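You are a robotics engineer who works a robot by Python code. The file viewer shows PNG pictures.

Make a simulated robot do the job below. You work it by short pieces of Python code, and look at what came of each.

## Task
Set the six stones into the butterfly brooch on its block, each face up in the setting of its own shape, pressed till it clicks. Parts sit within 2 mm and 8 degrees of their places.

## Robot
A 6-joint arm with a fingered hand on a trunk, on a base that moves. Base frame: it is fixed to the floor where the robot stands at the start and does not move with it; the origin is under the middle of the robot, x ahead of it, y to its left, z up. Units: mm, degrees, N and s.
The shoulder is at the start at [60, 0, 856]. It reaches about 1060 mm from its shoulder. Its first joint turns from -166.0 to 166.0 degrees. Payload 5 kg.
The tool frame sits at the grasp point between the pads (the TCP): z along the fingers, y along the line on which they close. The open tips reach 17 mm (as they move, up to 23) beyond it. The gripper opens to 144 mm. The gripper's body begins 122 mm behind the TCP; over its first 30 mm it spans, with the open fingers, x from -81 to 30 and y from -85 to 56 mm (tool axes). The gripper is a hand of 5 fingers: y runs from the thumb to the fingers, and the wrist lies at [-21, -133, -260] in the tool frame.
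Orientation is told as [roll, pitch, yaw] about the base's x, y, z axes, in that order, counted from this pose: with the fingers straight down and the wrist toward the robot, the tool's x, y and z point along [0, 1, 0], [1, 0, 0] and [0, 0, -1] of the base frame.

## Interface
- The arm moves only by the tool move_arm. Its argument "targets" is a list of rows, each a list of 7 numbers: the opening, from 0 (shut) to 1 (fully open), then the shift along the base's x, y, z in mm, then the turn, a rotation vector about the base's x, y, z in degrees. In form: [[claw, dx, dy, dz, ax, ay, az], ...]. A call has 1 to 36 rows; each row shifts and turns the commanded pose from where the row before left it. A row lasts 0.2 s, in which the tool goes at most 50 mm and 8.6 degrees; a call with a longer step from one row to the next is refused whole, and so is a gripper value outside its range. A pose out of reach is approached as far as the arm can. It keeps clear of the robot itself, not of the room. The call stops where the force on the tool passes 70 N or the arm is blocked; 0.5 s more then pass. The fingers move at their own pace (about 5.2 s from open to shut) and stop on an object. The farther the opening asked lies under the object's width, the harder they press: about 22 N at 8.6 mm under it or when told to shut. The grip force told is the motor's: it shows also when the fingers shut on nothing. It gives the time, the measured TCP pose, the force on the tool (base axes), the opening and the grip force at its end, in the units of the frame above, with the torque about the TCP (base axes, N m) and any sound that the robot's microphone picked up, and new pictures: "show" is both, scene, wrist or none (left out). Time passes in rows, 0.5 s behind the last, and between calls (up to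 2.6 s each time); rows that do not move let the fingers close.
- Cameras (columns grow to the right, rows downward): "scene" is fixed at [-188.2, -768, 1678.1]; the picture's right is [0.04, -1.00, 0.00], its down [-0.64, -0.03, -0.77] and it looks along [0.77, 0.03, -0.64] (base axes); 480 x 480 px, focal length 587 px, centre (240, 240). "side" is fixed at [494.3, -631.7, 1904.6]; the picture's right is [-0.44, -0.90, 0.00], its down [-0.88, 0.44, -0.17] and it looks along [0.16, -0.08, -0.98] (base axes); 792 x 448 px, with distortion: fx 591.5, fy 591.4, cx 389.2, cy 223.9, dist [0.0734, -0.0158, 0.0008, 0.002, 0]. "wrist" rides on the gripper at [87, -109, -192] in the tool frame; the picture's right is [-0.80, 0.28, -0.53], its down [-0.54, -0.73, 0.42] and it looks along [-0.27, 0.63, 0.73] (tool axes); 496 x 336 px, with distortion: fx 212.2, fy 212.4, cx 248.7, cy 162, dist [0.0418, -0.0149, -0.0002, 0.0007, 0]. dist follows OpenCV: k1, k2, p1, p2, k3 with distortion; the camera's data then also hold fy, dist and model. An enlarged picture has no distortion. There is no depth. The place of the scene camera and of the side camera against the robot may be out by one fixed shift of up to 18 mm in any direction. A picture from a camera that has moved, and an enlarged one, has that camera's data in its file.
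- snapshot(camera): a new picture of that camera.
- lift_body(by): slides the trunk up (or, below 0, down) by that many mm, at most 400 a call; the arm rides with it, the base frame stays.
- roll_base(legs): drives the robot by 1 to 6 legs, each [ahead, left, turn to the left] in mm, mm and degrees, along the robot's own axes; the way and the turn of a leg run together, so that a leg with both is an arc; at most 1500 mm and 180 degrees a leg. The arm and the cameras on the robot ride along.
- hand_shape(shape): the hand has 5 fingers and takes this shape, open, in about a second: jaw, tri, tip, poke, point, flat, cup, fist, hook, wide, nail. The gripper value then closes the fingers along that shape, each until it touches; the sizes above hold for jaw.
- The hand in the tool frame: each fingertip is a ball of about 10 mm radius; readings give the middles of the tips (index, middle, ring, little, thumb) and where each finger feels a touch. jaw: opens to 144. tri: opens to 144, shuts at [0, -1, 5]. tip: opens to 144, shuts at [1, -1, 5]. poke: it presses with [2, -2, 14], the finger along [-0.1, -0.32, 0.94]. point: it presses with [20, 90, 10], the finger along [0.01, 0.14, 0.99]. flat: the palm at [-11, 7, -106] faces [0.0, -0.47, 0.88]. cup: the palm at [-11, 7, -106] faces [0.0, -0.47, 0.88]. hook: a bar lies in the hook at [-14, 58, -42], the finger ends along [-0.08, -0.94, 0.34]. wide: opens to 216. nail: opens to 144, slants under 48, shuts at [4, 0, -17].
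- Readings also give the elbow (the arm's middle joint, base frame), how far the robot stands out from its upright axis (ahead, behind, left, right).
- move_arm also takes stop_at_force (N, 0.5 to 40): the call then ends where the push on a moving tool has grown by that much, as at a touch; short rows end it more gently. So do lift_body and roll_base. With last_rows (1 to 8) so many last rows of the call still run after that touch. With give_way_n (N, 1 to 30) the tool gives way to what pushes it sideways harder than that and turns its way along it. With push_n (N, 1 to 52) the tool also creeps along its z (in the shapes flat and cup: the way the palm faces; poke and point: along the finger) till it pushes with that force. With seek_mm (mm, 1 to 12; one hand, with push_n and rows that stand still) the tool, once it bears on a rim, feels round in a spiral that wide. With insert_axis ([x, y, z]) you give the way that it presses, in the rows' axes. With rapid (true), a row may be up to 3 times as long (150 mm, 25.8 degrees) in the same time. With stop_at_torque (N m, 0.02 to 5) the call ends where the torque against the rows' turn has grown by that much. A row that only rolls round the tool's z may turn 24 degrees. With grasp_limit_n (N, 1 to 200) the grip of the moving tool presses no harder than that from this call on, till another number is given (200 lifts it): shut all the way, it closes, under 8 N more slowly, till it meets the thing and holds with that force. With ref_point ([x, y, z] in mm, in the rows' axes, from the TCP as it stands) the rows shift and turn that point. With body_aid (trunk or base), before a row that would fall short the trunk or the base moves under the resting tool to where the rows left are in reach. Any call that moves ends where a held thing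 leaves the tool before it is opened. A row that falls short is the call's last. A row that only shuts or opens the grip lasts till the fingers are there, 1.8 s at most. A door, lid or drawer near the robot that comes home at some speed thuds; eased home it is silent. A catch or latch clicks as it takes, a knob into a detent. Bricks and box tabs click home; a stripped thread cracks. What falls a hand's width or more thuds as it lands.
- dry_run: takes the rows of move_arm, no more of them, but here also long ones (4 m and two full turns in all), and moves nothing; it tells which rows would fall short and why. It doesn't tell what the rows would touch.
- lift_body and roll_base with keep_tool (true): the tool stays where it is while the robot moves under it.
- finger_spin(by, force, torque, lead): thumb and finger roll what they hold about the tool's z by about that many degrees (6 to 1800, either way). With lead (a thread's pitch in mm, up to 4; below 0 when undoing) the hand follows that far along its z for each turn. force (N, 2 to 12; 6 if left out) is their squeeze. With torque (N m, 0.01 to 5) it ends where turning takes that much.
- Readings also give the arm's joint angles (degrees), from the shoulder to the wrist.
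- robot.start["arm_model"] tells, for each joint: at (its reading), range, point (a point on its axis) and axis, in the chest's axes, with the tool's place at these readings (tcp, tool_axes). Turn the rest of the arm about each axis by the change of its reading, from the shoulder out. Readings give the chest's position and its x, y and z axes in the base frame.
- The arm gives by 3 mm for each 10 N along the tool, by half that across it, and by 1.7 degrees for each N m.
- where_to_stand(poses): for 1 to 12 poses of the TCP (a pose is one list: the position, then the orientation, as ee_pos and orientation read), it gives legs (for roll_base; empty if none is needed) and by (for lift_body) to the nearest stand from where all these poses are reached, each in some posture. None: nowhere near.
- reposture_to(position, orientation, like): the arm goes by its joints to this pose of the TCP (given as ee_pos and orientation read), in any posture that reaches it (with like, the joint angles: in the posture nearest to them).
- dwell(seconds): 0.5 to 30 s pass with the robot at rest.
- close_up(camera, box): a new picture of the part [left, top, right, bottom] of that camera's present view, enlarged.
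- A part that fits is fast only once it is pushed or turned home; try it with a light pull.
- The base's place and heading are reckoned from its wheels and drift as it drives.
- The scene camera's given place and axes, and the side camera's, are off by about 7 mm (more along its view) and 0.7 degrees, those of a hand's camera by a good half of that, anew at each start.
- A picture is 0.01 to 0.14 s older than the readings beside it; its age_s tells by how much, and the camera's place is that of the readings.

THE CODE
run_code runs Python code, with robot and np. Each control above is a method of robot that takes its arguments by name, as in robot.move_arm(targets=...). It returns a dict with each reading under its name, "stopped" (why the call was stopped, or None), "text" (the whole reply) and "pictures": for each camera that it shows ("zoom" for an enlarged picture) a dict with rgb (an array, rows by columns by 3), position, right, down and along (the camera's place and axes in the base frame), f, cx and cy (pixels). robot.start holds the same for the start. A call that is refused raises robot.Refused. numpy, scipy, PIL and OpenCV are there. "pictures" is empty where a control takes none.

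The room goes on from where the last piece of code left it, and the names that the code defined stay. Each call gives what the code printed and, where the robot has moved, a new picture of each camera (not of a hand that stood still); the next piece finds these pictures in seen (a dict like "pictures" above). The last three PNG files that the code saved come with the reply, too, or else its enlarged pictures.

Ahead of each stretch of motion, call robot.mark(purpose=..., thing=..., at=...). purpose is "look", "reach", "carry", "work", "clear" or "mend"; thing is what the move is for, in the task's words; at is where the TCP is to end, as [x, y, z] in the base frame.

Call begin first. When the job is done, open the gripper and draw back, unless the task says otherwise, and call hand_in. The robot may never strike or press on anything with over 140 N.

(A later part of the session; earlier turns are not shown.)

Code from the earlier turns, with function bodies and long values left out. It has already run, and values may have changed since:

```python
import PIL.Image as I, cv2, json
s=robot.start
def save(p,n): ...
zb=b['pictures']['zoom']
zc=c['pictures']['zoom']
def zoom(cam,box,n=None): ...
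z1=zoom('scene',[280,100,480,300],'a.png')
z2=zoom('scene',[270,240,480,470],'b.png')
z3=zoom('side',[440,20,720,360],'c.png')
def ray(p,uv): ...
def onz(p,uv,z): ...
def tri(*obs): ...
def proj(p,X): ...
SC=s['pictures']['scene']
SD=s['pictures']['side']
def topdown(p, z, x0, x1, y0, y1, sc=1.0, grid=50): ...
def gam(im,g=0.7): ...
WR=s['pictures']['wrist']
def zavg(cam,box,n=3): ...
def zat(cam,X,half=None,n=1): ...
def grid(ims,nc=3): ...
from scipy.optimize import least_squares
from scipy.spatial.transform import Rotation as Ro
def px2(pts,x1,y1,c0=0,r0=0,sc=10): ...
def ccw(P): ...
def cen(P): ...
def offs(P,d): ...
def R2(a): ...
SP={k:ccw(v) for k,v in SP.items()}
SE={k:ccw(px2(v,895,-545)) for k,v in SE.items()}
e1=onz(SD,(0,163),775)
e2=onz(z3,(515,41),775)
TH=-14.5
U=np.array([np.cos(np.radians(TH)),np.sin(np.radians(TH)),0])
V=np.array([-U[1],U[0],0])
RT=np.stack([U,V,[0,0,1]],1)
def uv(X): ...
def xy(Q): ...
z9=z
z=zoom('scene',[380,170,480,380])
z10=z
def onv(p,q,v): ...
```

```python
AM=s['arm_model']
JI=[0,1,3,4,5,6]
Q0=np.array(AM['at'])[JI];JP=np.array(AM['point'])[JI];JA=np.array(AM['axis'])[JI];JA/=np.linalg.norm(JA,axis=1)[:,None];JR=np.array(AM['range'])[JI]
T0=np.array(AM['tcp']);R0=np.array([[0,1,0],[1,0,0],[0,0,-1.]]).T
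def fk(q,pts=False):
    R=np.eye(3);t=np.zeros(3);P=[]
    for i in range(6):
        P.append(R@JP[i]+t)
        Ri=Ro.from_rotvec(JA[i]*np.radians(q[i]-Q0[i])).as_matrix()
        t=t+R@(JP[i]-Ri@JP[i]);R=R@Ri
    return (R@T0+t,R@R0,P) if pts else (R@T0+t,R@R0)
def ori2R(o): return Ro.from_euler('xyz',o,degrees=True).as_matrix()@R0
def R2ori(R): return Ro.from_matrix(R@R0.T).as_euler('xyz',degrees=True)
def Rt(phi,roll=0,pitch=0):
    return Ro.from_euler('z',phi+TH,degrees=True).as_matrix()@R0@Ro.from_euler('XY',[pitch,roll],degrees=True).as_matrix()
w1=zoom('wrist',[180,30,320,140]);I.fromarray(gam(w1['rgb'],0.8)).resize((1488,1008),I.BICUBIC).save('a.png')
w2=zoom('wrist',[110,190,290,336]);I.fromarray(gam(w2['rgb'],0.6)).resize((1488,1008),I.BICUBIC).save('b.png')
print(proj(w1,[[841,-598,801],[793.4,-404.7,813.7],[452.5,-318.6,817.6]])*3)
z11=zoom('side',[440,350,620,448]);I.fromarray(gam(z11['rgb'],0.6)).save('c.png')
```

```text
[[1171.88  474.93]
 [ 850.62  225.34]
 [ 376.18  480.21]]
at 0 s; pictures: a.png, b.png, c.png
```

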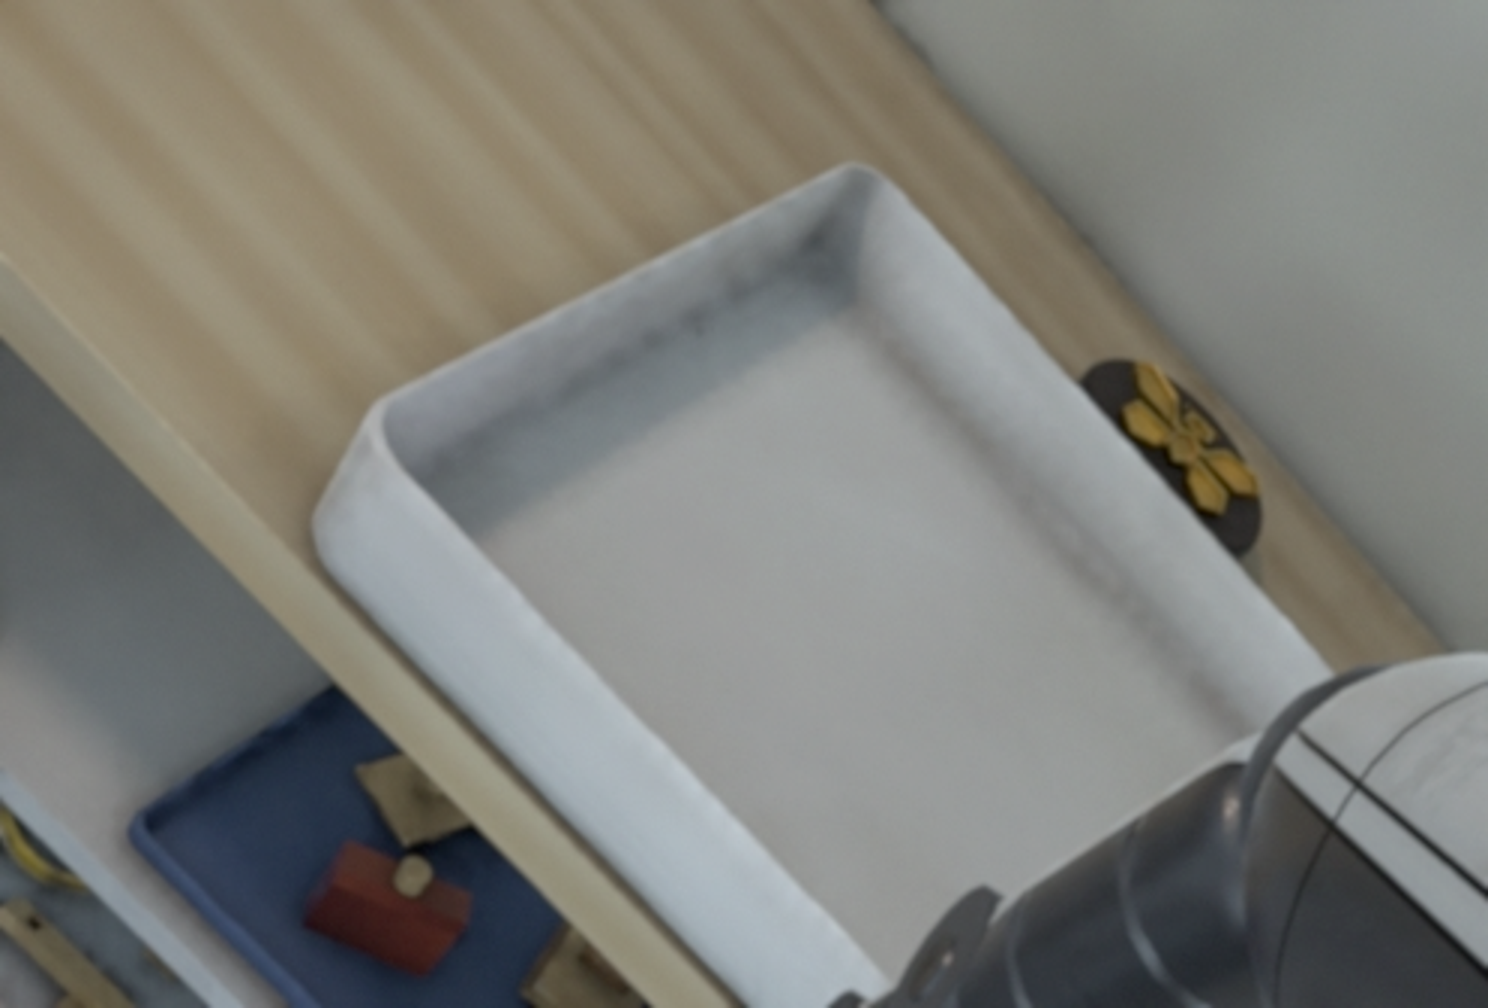

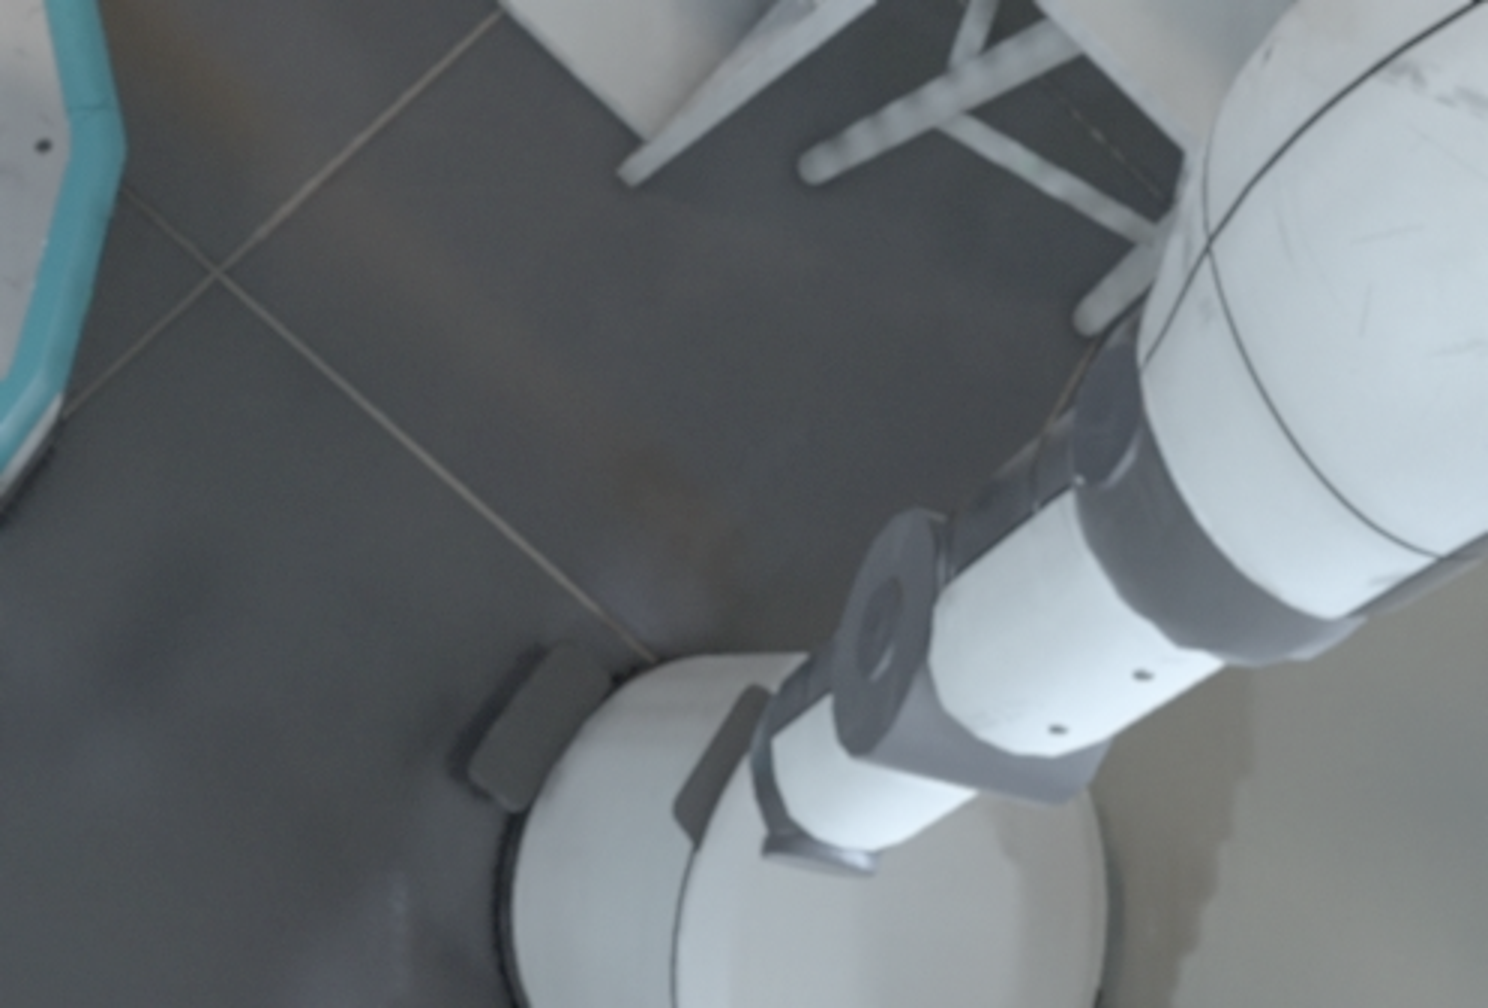

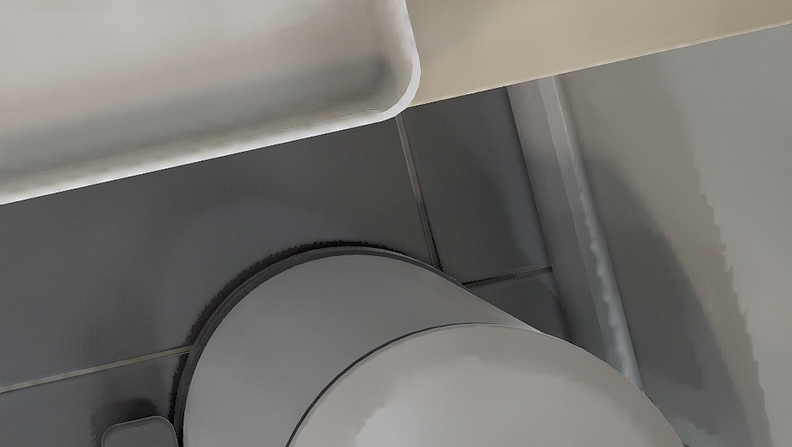

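```python
print('shelf foot',uv(onz(w2,(622/3,180/3),0)),'pedal',uv(onz(w2,(468/3,770/3),25)),uv(onz(w2,(555/3,648/3),25)))
print('side pedal',uv(onz(z11,(103,432),25)))
for q,a_,b_ in [((1186,440),(292,173),(187,244)),((855,165),(207,238),(98,251)),((373,410),(236,435),(9,372))]:
    X,r=tri((SD,a_),(SC,b_));print(uv(X),[uv(onz(w1,(q[0]/3,q[1]/3),X[2]+d)) for d in (0,10,20,30)])
print('front edge',[uv(onz(w1,(0,255/3),z)) for z in (775,790,800)],[uv(onz(w1,(735/3,1000/3),z)) for z in (775,790,800)])
print('base edge',[np.linalg.norm(onz(WR,q,z)[:2]) for q in [(108,212),(100,250),(90,165)] for z in (150,250)])
print(robot.where_to_stand(poses=[[*map(float,xy([858,-794,800])),*map(float,R2ori(Rt(-106)))],[*map(float,xy([956,-366,830])),*map(float,R2ori(Rt(-90)))]])['text'])
```

```text
shelf foot [ 504.16 -447.38    0.  ] pedal [ 139.13 -637.33   25.  ] [ 222.82 -634.87   25.  ]
side pedal [ 254.73 -633.74   25.  ]
[ 964.18 -368.56  800.47] [array([1002.28, -361.03,  800.47]), array([ 979.7 , -361.24,  810.47]), array([ 957.12, -361.44,  820.47]), array([ 934.53, -361.65,  830.47])]
[ 869.49 -193.19  813.74] [array([ 910.96, -170.08,  813.74]), array([ 889.86, -174.88,  823.74]), array([ 868.75, -179.68,  833.74]), array([ 847.64, -184.49,  843.74])]
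[ 517.89 -195.15  817.59] [array([ 540.77, -174.75,  817.59]), array([ 528.45, -179.48,  827.59]), array([ 516.13, -184.22,  837.59]), array([ 503.81, -188.96,  847.59])]
front edge [array([512.07, -55.89, 775.  ]), array([496.27, -66.25, 790.  ]), array([485.73, -73.16, 800.  ])] [array([ 514.34, -390.87,  775.  ]), array([ 498.46, -390.18,  790.  ]), array([ 487.88, -389.72,  800.  ])]
base edge [np.float64(312.4424738004029), np.float64(308.1121025799949), np.float64(318.86095088381916), np.float64(321.9807782629073), np.float64(335.6830394736014), np.float64(307.88383119255974)]
legs: None
by: None
at 0 s; pictures: scene, wrist, side
```

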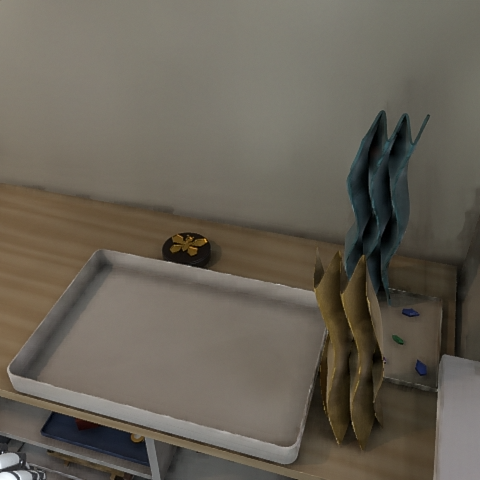

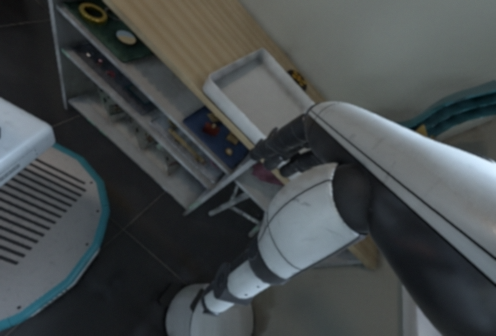

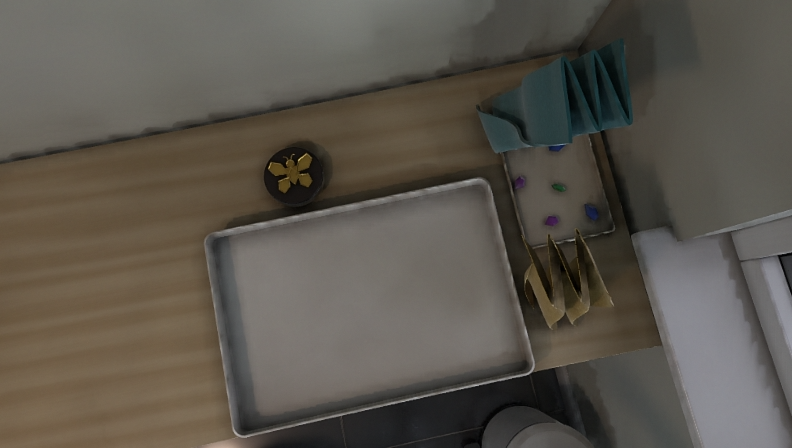

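```python
def pose(u,v,z,phi,roll=0,pitch=0): return [*map(float,xy([u,v,z])),*map(float,R2ori(Rt(phi,roll,pitch)))]
for P in [[pose(858,-794,815,-106)],[pose(956,-366,845,-90)],[pose(956,-366,845,0)],[pose(956,-366,845,60)],[pose(956,-366,845,0),pose(858,-794,815,-80)]]:
    r=robot.where_to_stand(poses=P);print(r['text'].replace('\n',' '))
WT=R0.T@(JP[4]-T0)
L1=np.linalg.norm(JP[2]-JP[1]);L2=np.linalg.norm(JP[4]-JP[2]);print(WT,L1,L2)
def rotv(a,deg): return Ro.from_rotvec(np.asarray(a)*np.radians(deg)).as_matrix()
def angle_about(ax,a,b):
    a=a-ax*(a@ax);b=b-ax*(b@ax);return np.degrees(np.arctan2(np.cross(a,b)@ax,a@b))
wrap=lambda a:(a+180)%360-180
def ik_all(p,R,chest):
    cp,cR=chest;p=cR.T@(np.asarray(p)-cp);R=cR.T@R
    W=p+R@WT;S=JP[1];d=W-S;D=np.linalg.norm(d)
    if D>L1+L2-0.2: return []
    d0=JP[4]-S
    a1=angle_about(JA[0],d0,d)
    bend=np.degrees(np.arccos((D*D-L1*L1-L2*L2)/(2*L1*L2)))
    b0=angle_about(JA[2],JP[2]-S,JP[4]-JP[2]);a3=bend-b0
    W1=JP[2]+rotv(JA[2],a3)@(JP[4]-JP[2])-S
    a2=angle_about(JA[1],W1,rotv(JA[0],-a1)@d)
    R3=rotv(JA[0],a1)@rotv(JA[1],a2)@rotv(JA[2],a3)
    M=R3.T@R@R0.T
    t=M@JA[5];w1,w2,w3=JA[3:];c=w1@w2
    al=(c*(w2@w3)-w1@t)/(c*c-1);be=(c*(w1@t)-w2@w3)/(c*c-1);n=np.cross(w1,w2)
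    g2=(1-al*al-be*be-2*al*be*c)/(n@n)
    if g2<0: return []
    out=[]
    for sg in(1,-1):
        z=al*w1+be*w2+sg*np.sqrt(g2)*n
        a5=angle_about(w2,w3,z);a4=angle_about(w1,z,t)
        N=(rotv(w1,a4)@rotv(w2,a5)).T@M
        a6=angle_about(w3,w2,N@w2)
        out.append(wrap(Q0+np.array([a1,a2,a3,a4,a5,a6])))
    return out
ch0=(np.array(s['chest position']),np.array(s['chest axes']).T)
print(ik_all(s['ee_pos'],ori2R(s['orientation']),ch0))
ch=(xy([168,-290,1000]),rotv([0,0,1],-35))
print('at start pose',ik_all(ch[0]+ch[1]@T0,ch[1]@R0,ch))
for phi in(-120,-90,-60,-30,0,30,60,80,90):
    print(phi,ik_all(xy([956,-360,840]),Rt(phi),ch))
for phi in(-130,-110,-90,-70,-50):
    print('pick',phi,ik_all(xy([830,-810,812]),Rt(phi),ch))
```

```text
legs: None by: None
legs: [[150.0, -150.0, 0.0]] by: 200.0
legs: [[75.0, -300.0, 0.0]] by: 200.0
legs: None by: None
legs: [[75.0, -300.0, 0.0], [0.0, 0.0, -15.0]] by: 200.0
[ -21.  -133.1 -260.4] 355.9082606515336 412.06264086907953
[array([ 107.03,    9.37,   72.13,  -91.84, -136.34,  132.61]), array([ 107.03,    9.37,   72.13,  -14.47,  136.34, -150.01])]
at start pose [array([ 107.  ,    9.28,   72.26,  -91.77, -136.25,  132.68]), array([ 107.  ,    9.28,   72.26,  -14.26,  136.24, -149.8 ])]
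-120 []
-90 [array([-27.22,  54.13,  51.78, 172.61, -97.58, -45.34]), array([-27.22,  54.13,  51.78, -66.86,  97.57,  75.2 ])]
-60 [array([-25.4 ,  40.92,  74.53, 155.85, -64.44, -75.85]), array([-25.4 ,  40.92,  74.53, -59.15,  64.44,  69.17])]
-30 [array([ -20.4 ,   33.97,   85.97,  154.68,  -36.8 , -115.32]), array([-20.4 ,  33.97,  85.97, -44.23,  36.8 ,  45.81])]
0 [array([ -13.78,   33.49,   86.75, -162.94,  -26.94,  172.04]), array([-13.78,  33.49,  86.75,   3.37,  26.93, -21.6 ])]
30 [array([  -8.41,   39.56,   76.82, -129.59,  -47.64,  126.12]), array([ -8.41,  39.56,  76.82,  25.5 ,  47.63, -78.77])]
60 [array([  -6.11,   51.75,   55.98, -118.56,  -78.6 ,  113.55]), array([  -6.11,   51.75,   55.98,   16.91,   78.59, -110.97])]
80 [array([  -6.32,   66.17,   30.19, -109.59, -105.8 ,  116.26]), array([  -6.32,   66.17,   30.19,    3.46,  105.79, -130.68])]
90 []
pick -130 []
pick -110 [array([  9.7 ,  59.41,  46.37, 165.92, -84.7 , -63.87]), array([  9.7 ,  59.41,  46.37, -63.11,  84.7 ,  67.12])]
pick -90 [array([ 11.6 ,  50.11,  62.92, 156.82, -61.64, -84.7 ]), array([ 11.6 ,  50.11,  62.92, -56.42,  61.64,  62.08])]
pick -70 [array([  14.76,   44.89,   72.  ,  156.07,  -42.63, -110.66]), array([ 14.76,  44.89,  72.  , -46.03,  42.62,  47.28])]
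pick -50 [array([  18.73,   43.  ,   75.24,  172.86,  -30.16, -150.3 ]), array([ 18.73,  43.  ,  75.24, -22.52,  30.15,  14.37])]
at 0 s; pictures: scene, wrist, side
```

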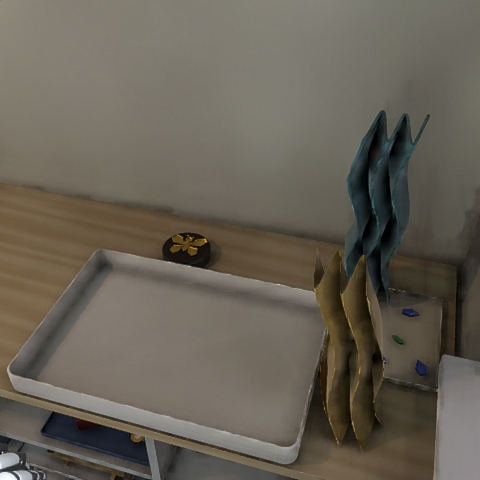

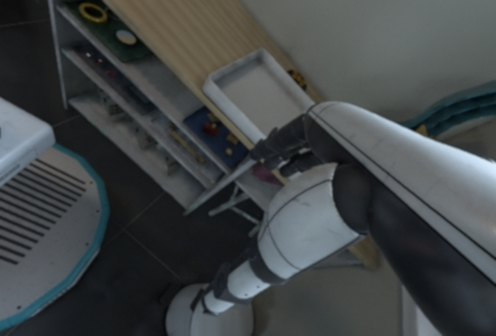

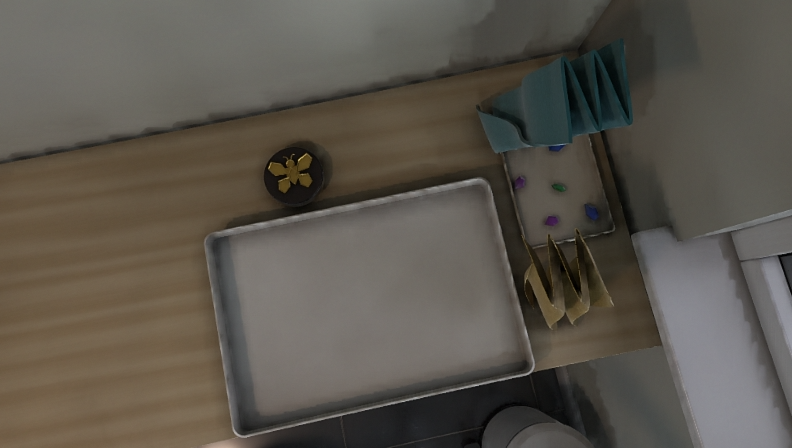

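```python
last=s
def rep(r,full=False):
    global last
    last=r
    R=ori2R(r['orientation']);y=uv(R[:,1])
    print('t',r.get('clock'),'stop',r['stopped'],'| uv',uv(r['ee_pos']),'phi %.1f'%np.degrees(np.arctan2(y[1],y[0])),'ori',r['orientation'],'F',r['wrist_force'],'w',r['gripper_width'],'gf',r['gripper_force'])
    known={'stopped','clock','ee_pos','orientation','wrist_force','moment','gripper_width','gripper_force','shape','fingertips','joint angles','elbow','trunk travel left (down, up)','robot x, y, heading','stands out','chest position','chest axes','text','pictures'}
    ex={k:v for k,v in r.items() if k not in known}
    if ex: print('   ',ex)
    if full: print(r['text'])
    return r
b=xy([167,-288,0]);print(b)
robot.mark(purpose='reach',thing='the stones in their tray',at=[float(47.5+b[0]),float(-453.7+b[1]),1237.])
rep(robot.lift_body(by=200))
rep(robot.roll_base(legs=[[float(b[0]),float(b[1]),0]]),True)
```

```text
[  89.57 -320.64    0.  ]
t 2.7 stop None | uv [ 159.17 -427.36 1235.6 ] phi 14.6 ori [0.1, 0.1, 0.1] F [0.5, 0.0, 0.3] w 143.8 gf 0.0
t 5.0 stop None | uv [ 323.32 -705.42 1237.1 ] phi 14.7 ori [0.1, 0.1, 0.2] F [-0.8, -0.5, 0.1] w 143.8 gf 0.1
clock: 5.0
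ee_pos: [136.4, -763.9, 1237.1]
orientation: [0.1, 0.1, 0.2]
wrist_force: [-0.8, -0.5, 0.1]
moment: [-0.03, -0.04, -0.02]
gripper_width: 143.8
gripper_force: 0.1
shape: jaw
fingertips: [[8.8, 80.8, 4.3], [-16.4, 82.5, 5.6], [-39.1, 83.8, -0.3], [-60.6, 79.2, -26.0], [1.0, -83.6, 2.9]]
joint angles: [107.0, 9.2, 0.0, 72.3, -14.4, 136.4, -149.9]
elbow: [121.4, -403.3, 1399.8]
trunk travel left (down, up): [-465.0, 125.0]
robot x, y, heading: [91.0, -317.5, -0.0]
stands out: [319.0, 319.0, 319.0, 542.0]
chest position: [86.9, -313.9, 1056.1]
chest axes: [[1.0, 0.0021, 0.0007], [-0.0021, 1.0, 0.0005], [-0.0007, -0.0005, 1.0]]
at 5 s; pictures: scene, wrist, side
```

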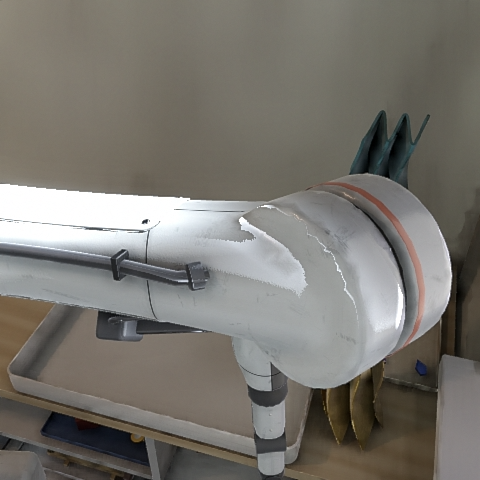

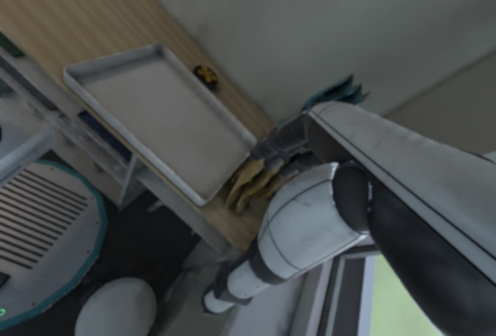

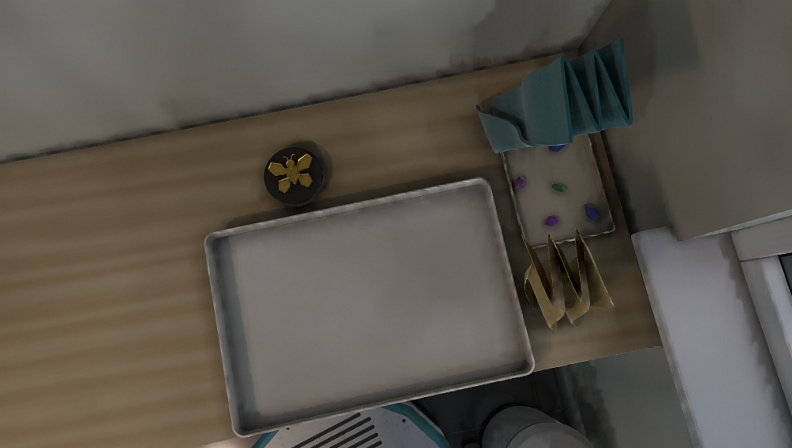

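```python
from scipy.interpolate import CubicSpline,PchipInterpolator
from scipy.spatial.transform import RotationSpline,Slerp
def cur(): return np.array(last['ee_pos'],float),ori2R(last['orientation'])
def chest(): return np.array(last['chest position']),np.array(last['chest axes']).T
G=[1.0]
def path(wps,vmax=42,wmax=7.5,start=None):
    p0,r0=start or cur()
    Ps=np.array([p0]+[w[0] for w in wps]);Rs=Ro.from_matrix([r0]+[w[1] for w in wps])
    d=np.maximum(np.linalg.norm(np.diff(Ps,axis=0),axis=1)/vmax,np.degrees((Rs[1:]*Rs[:-1].inv()).magnitude())/wmax)+1e-6
    t=np.r_[0,np.cumsum(d)];f=PchipInterpolator(t,uv(Ps))
    eul=np.unwrap((Rs*Ro.from_matrix(R0.T)).as_euler('xyz'),axis=0);g=PchipInterpolator(t,eul)
    n=max(1,int(np.ceil(t[-1])))
    while True:
        w=np.minimum(1,np.minimum(np.arange(n)+1,n-np.arange(n))/2.5);tt=np.r_[0,np.cumsum(w)]/w.sum()*t[-1]
        P=xy(f(tt));R=Ro.from_euler('xyz',g(tt))*Ro.from_matrix(R0)
        dP=np.diff(P,axis=0);dR=np.degrees((R[1:]*R[:-1].inv()).as_rotvec())
        if np.linalg.norm(dP,axis=1).max()<=vmax*1.1 and np.linalg.norm(dR,axis=1).max()<=min(8.5,wmax*1.1): break
        n+=1
    return P,R.as_matrix(),np.hstack([dP,dR])
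def rows_of(D,g): 
    gs=np.broadcast_to(g,len(D));return [[float(a),*map(float,d)] for a,d in zip(gs,D)]
def go(wps,w=None,vmax=42,wmax=7.5,**kw):
    if w is not None: G[0]=w/144
    P,R,D=path(wps,vmax,wmax);rows=rows_of(D,G[0])
    for i in range(0,len(rows),36):
        r=rep(robot.move_arm(targets=rows[i:i+36],**kw))
        if r['stopped']: break
    return r
def W_(u,v,z,phi,roll=0,pitch=0): return xy([u,v,z]),Rt(phi,roll,pitch)
def zw(X,half=28,n=2):
    P=robot.snapshot(camera='wrist')['pictures']['wrist']
    u,v=proj(P,X)[0];hw,hh=half*496/336,half
    u=min(max(u,hw),496-hw);v=min(max(v,hh),336-hh)
    return zavg('wrist',[float(u-hw),float(v-hh),float(u+hw),float(v+hh)],n)
def show(z,n,k=3,g=0.7):
    im=gam(z['rgb'],g);I.fromarray(im).resize((int(im.shape[1]*k),int(im.shape[0]*k)),I.BICUBIC).save(n)
VW=[dict(r=last,full=seen['wrist'],br=zw([841,-595,818]))]
wp=[W_(520,-590,1190,-5),W_(700,-470,1040,-40)]
P,R,D=path(wp);print(len(D),[ik_all(p,r,chest())[1] for p,r in zip(P[::3],R[::3])])
print(robot.dry_run(targets=rows_of(D,0.25))['text'])
robot.mark(purpose='reach',thing='the stones in their tray',at=[*map(float,xy([790,-560,930]))])
rep(robot.hand_shape(shape='nail'));print(last['fingertips'])
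go(wp,w=32);print(last['fingertips'])
```

```text
13 [array([ 107.01,    8.99,   72.72,  -14.39,  136.15, -149.92]), array([  96.83,   -1.7 ,   86.69,   -1.26,  115.25, -125.23]), array([ 79.34, -12.15, 101.78,   7.8 ,  86.77, -90.67]), array([ 57.85, -16.  , 113.13,   2.76,  58.14, -46.84]), array([ 37.5 ,  -9.64, 118.88, -25.62,  41.37,  13.1 ])]
every row is in reach
fingertips at the last pose, as now bent (base frame): [[615.0, -692.0, 1036.0], [595.0, -707.0, 1035.0], [577.0, -721.0, 1041.0], [558.0, -731.0, 1067.0], [513.0, -563.0, 1038.0]]
t 5.8 stop None | uv [ 323.19 -707.72 1237.7 ] phi 14.6 ori [0.0, 0.0, 0.1] F [0.1, -0.2, -0.2] w 136.0 gf 0.2
[[0.3, 80.9, 4.3], [-11.5, -5.5, -60.8], [-35.8, -11.3, -71.5], [-51.2, -12.8, -79.7], [1.0, -83.6, 2.9]]
t 9.1 stop None | uv [ 702.05 -468.85 1043.4 ] phi -39.7 ori [0.0, 0.2, -54.2] F [-0.4, -0.4, -0.1] w 31.5 gf 0.0
    {"joints allow a turn about the tool's z of": [150.0, -10.0]}
[[3.6, 25.8, -16.1], [-12.6, -5.1, -66.1], [-34.6, -10.5, -79.2], [-51.6, -12.6, -88.3], [3.5, -26.5, -18.0]]
at 9 s; pictures: scene, wrist, side, 081_zoom.png, 082_zoom.png
```

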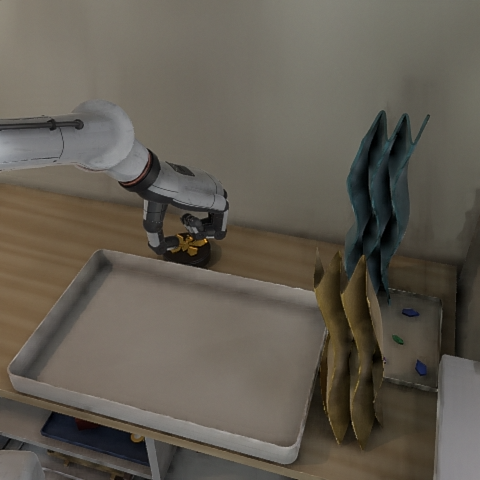

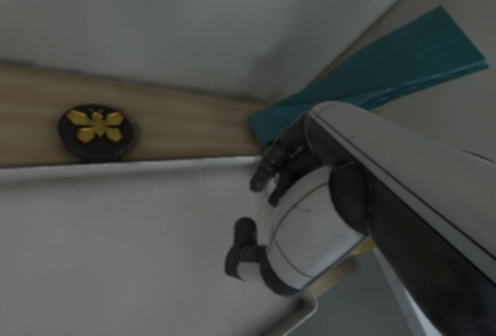

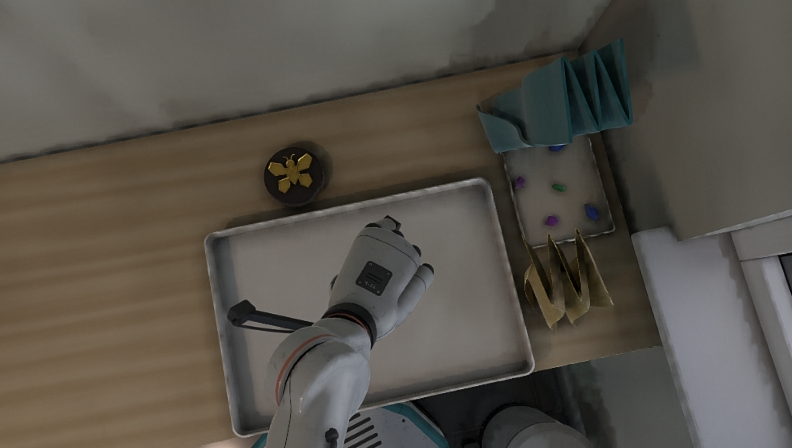

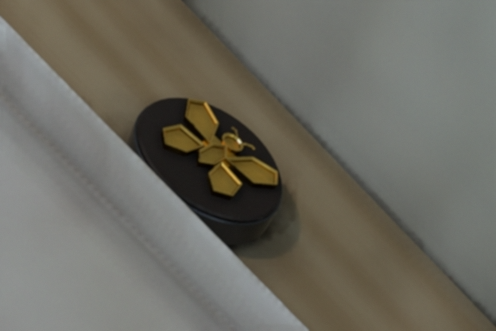

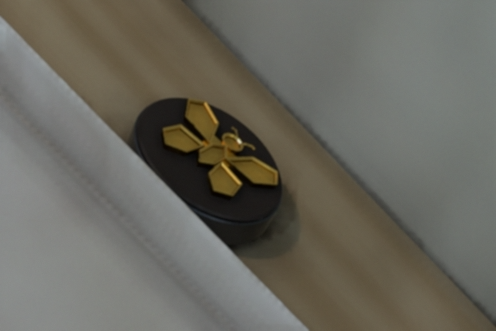

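```python
def tool2w(q,r=None):
    r=r or last;return np.array(r['ee_pos'])+np.asarray(q,float)@ori2R(r['orientation']).T
v=dict(r=last,full=seen['wrist'],br=zw([841,-595,818],34),teal=zavg('wrist',[236,0,496,176],2),tips=zavg('wrist',[195,165,315,246],2))
v['hs']=zavg('scene',[60,85,245,270],2);v['hd']=zavg('side',[200,200,460,430],2)
v['ts']=zat('scene',tool2w([3,0,-25])-[0,0,17],n=2)
VW.append(v)
show(v['hs'],'a.png',2.5);show(v['hd'],'b.png',2)
a=I.fromarray(gam(v['ts']['rgb'],0.6)).resize((960,960),I.BICUBIC);b=I.fromarray(gam(v['tips']['rgb'],0.5)).resize((992,672),I.BICUBIC)
c=I.new('RGB',(1952,960));c.paste(a,(0,0));c.paste(b,(960,0));c.save('c.png')
print(last['text'])
```

```text
clock: 9.1
ee_pos: [562.3, -629.7, 1043.4]
orientation: [0.0, 0.2, -54.2]
wrist_force: [-0.4, -0.4, -0.1]
moment: [0.03, 0.03, 0.01]
gripper_width: 31.5
gripper_force: 0.0
shape: nail
fingertips: [[3.6, 25.8, -16.1], [-12.6, -5.1, -66.1], [-34.6, -10.5, -79.2], [-51.6, -12.6, -88.3], [3.5, -26.5, -18.0]]
joint angles: [35.0, -7.8, 0.0, 118.3, -30.5, 41.6, 21.3]
elbow: [139.9, -309.0, 1414.3]
joints allow a turn about the tool's z of: [150.0, -10.0]
trunk travel left (down, up): [-465.0, 125.0]
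robot x, y, heading: [90.9, -317.5, -0.0]
stands out: [534.0, 319.0, 319.0, 397.0]
chest position: [87.9, -311.4, 1056.5]
chest axes: [[1.0, 0.0021, -0.0003], [-0.0021, 1.0, 0.0002], [0.0003, -0.0002, 1.0]]
at 9 s; pictures: a.png, b.png, c.png
```

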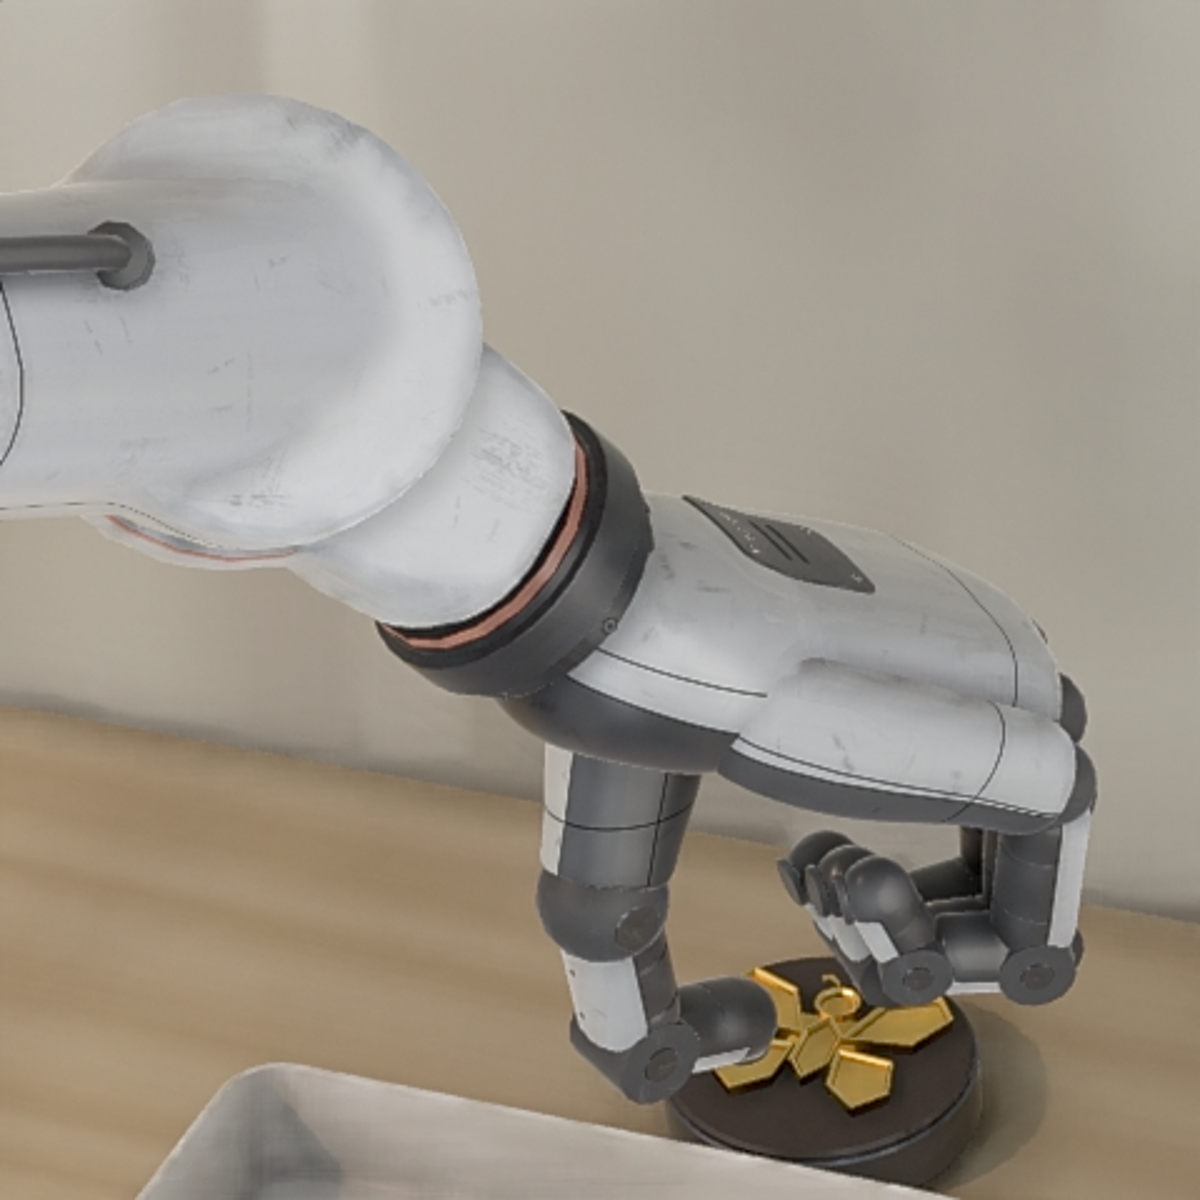

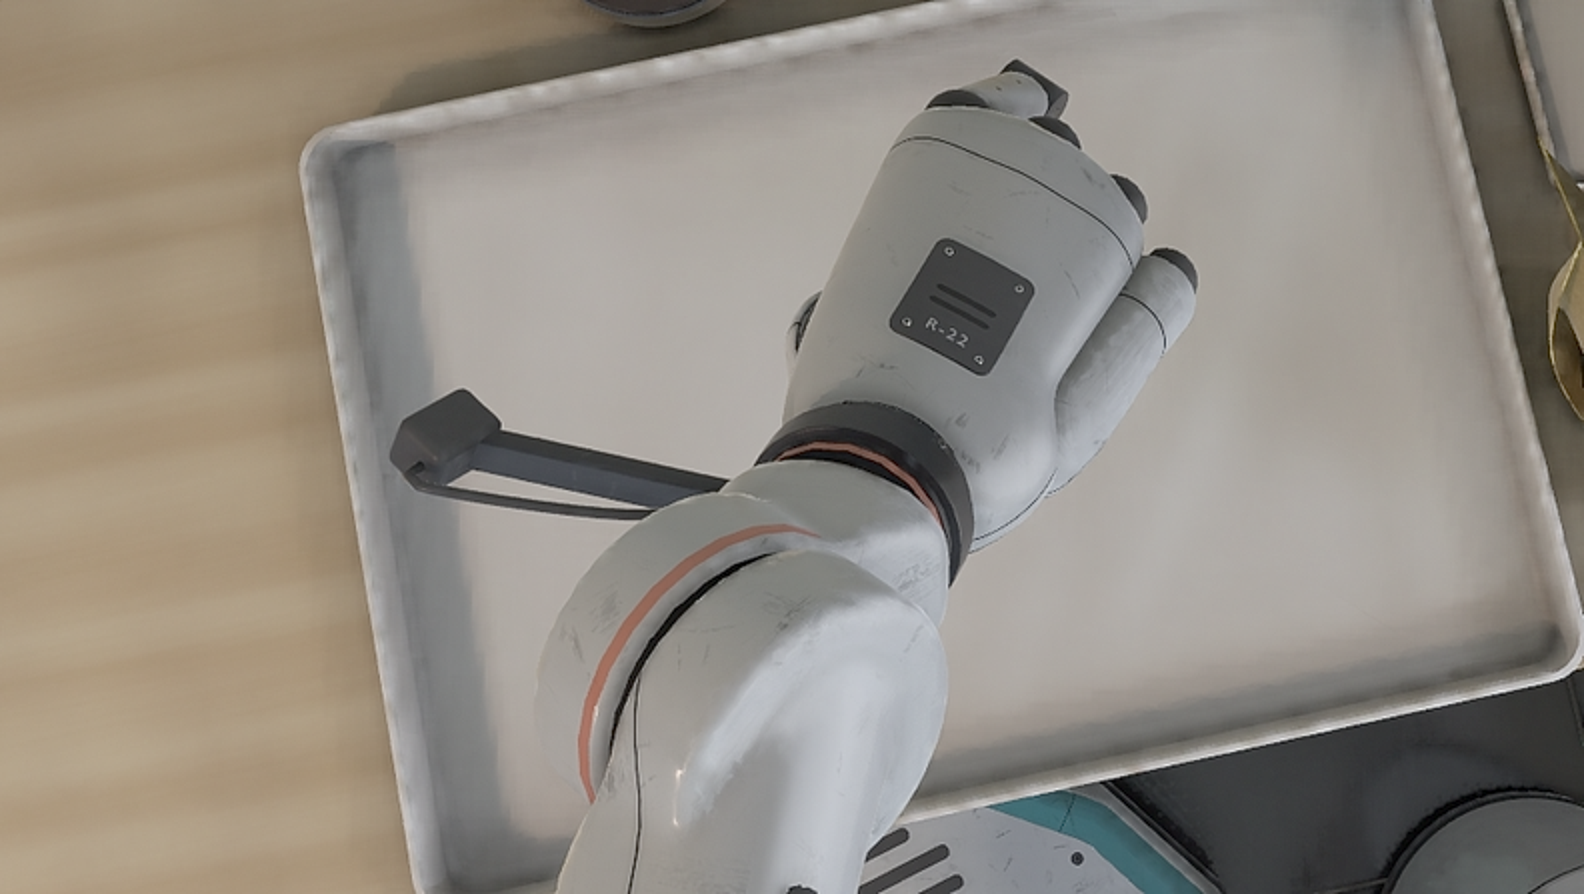

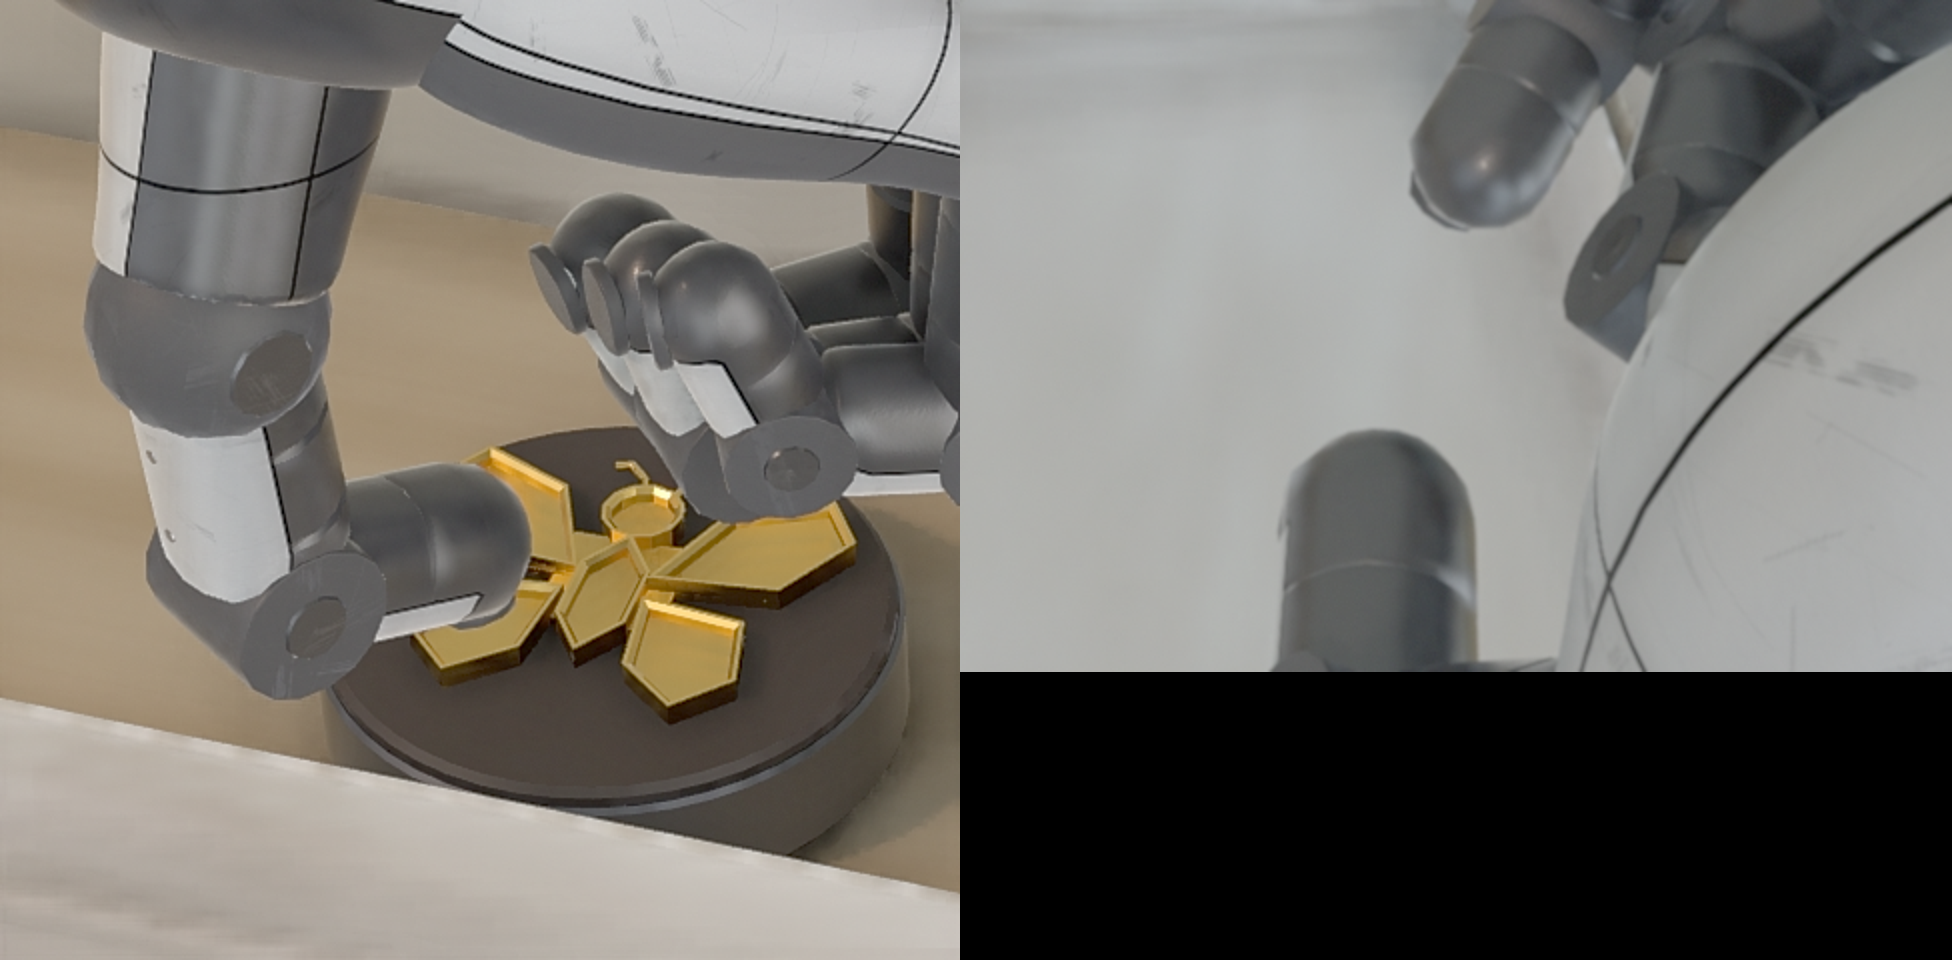

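```python
show(v['teal'],'a.png',3,0.55)
v['foot']=zavg('wrist',[225,105,308,161],3);show(v['foot'],'b.png',3,0.5)
show(v['br'],'c.png',3,0.55)
```

```text
at 9 s; pictures: a.png, b.png, c.png
```

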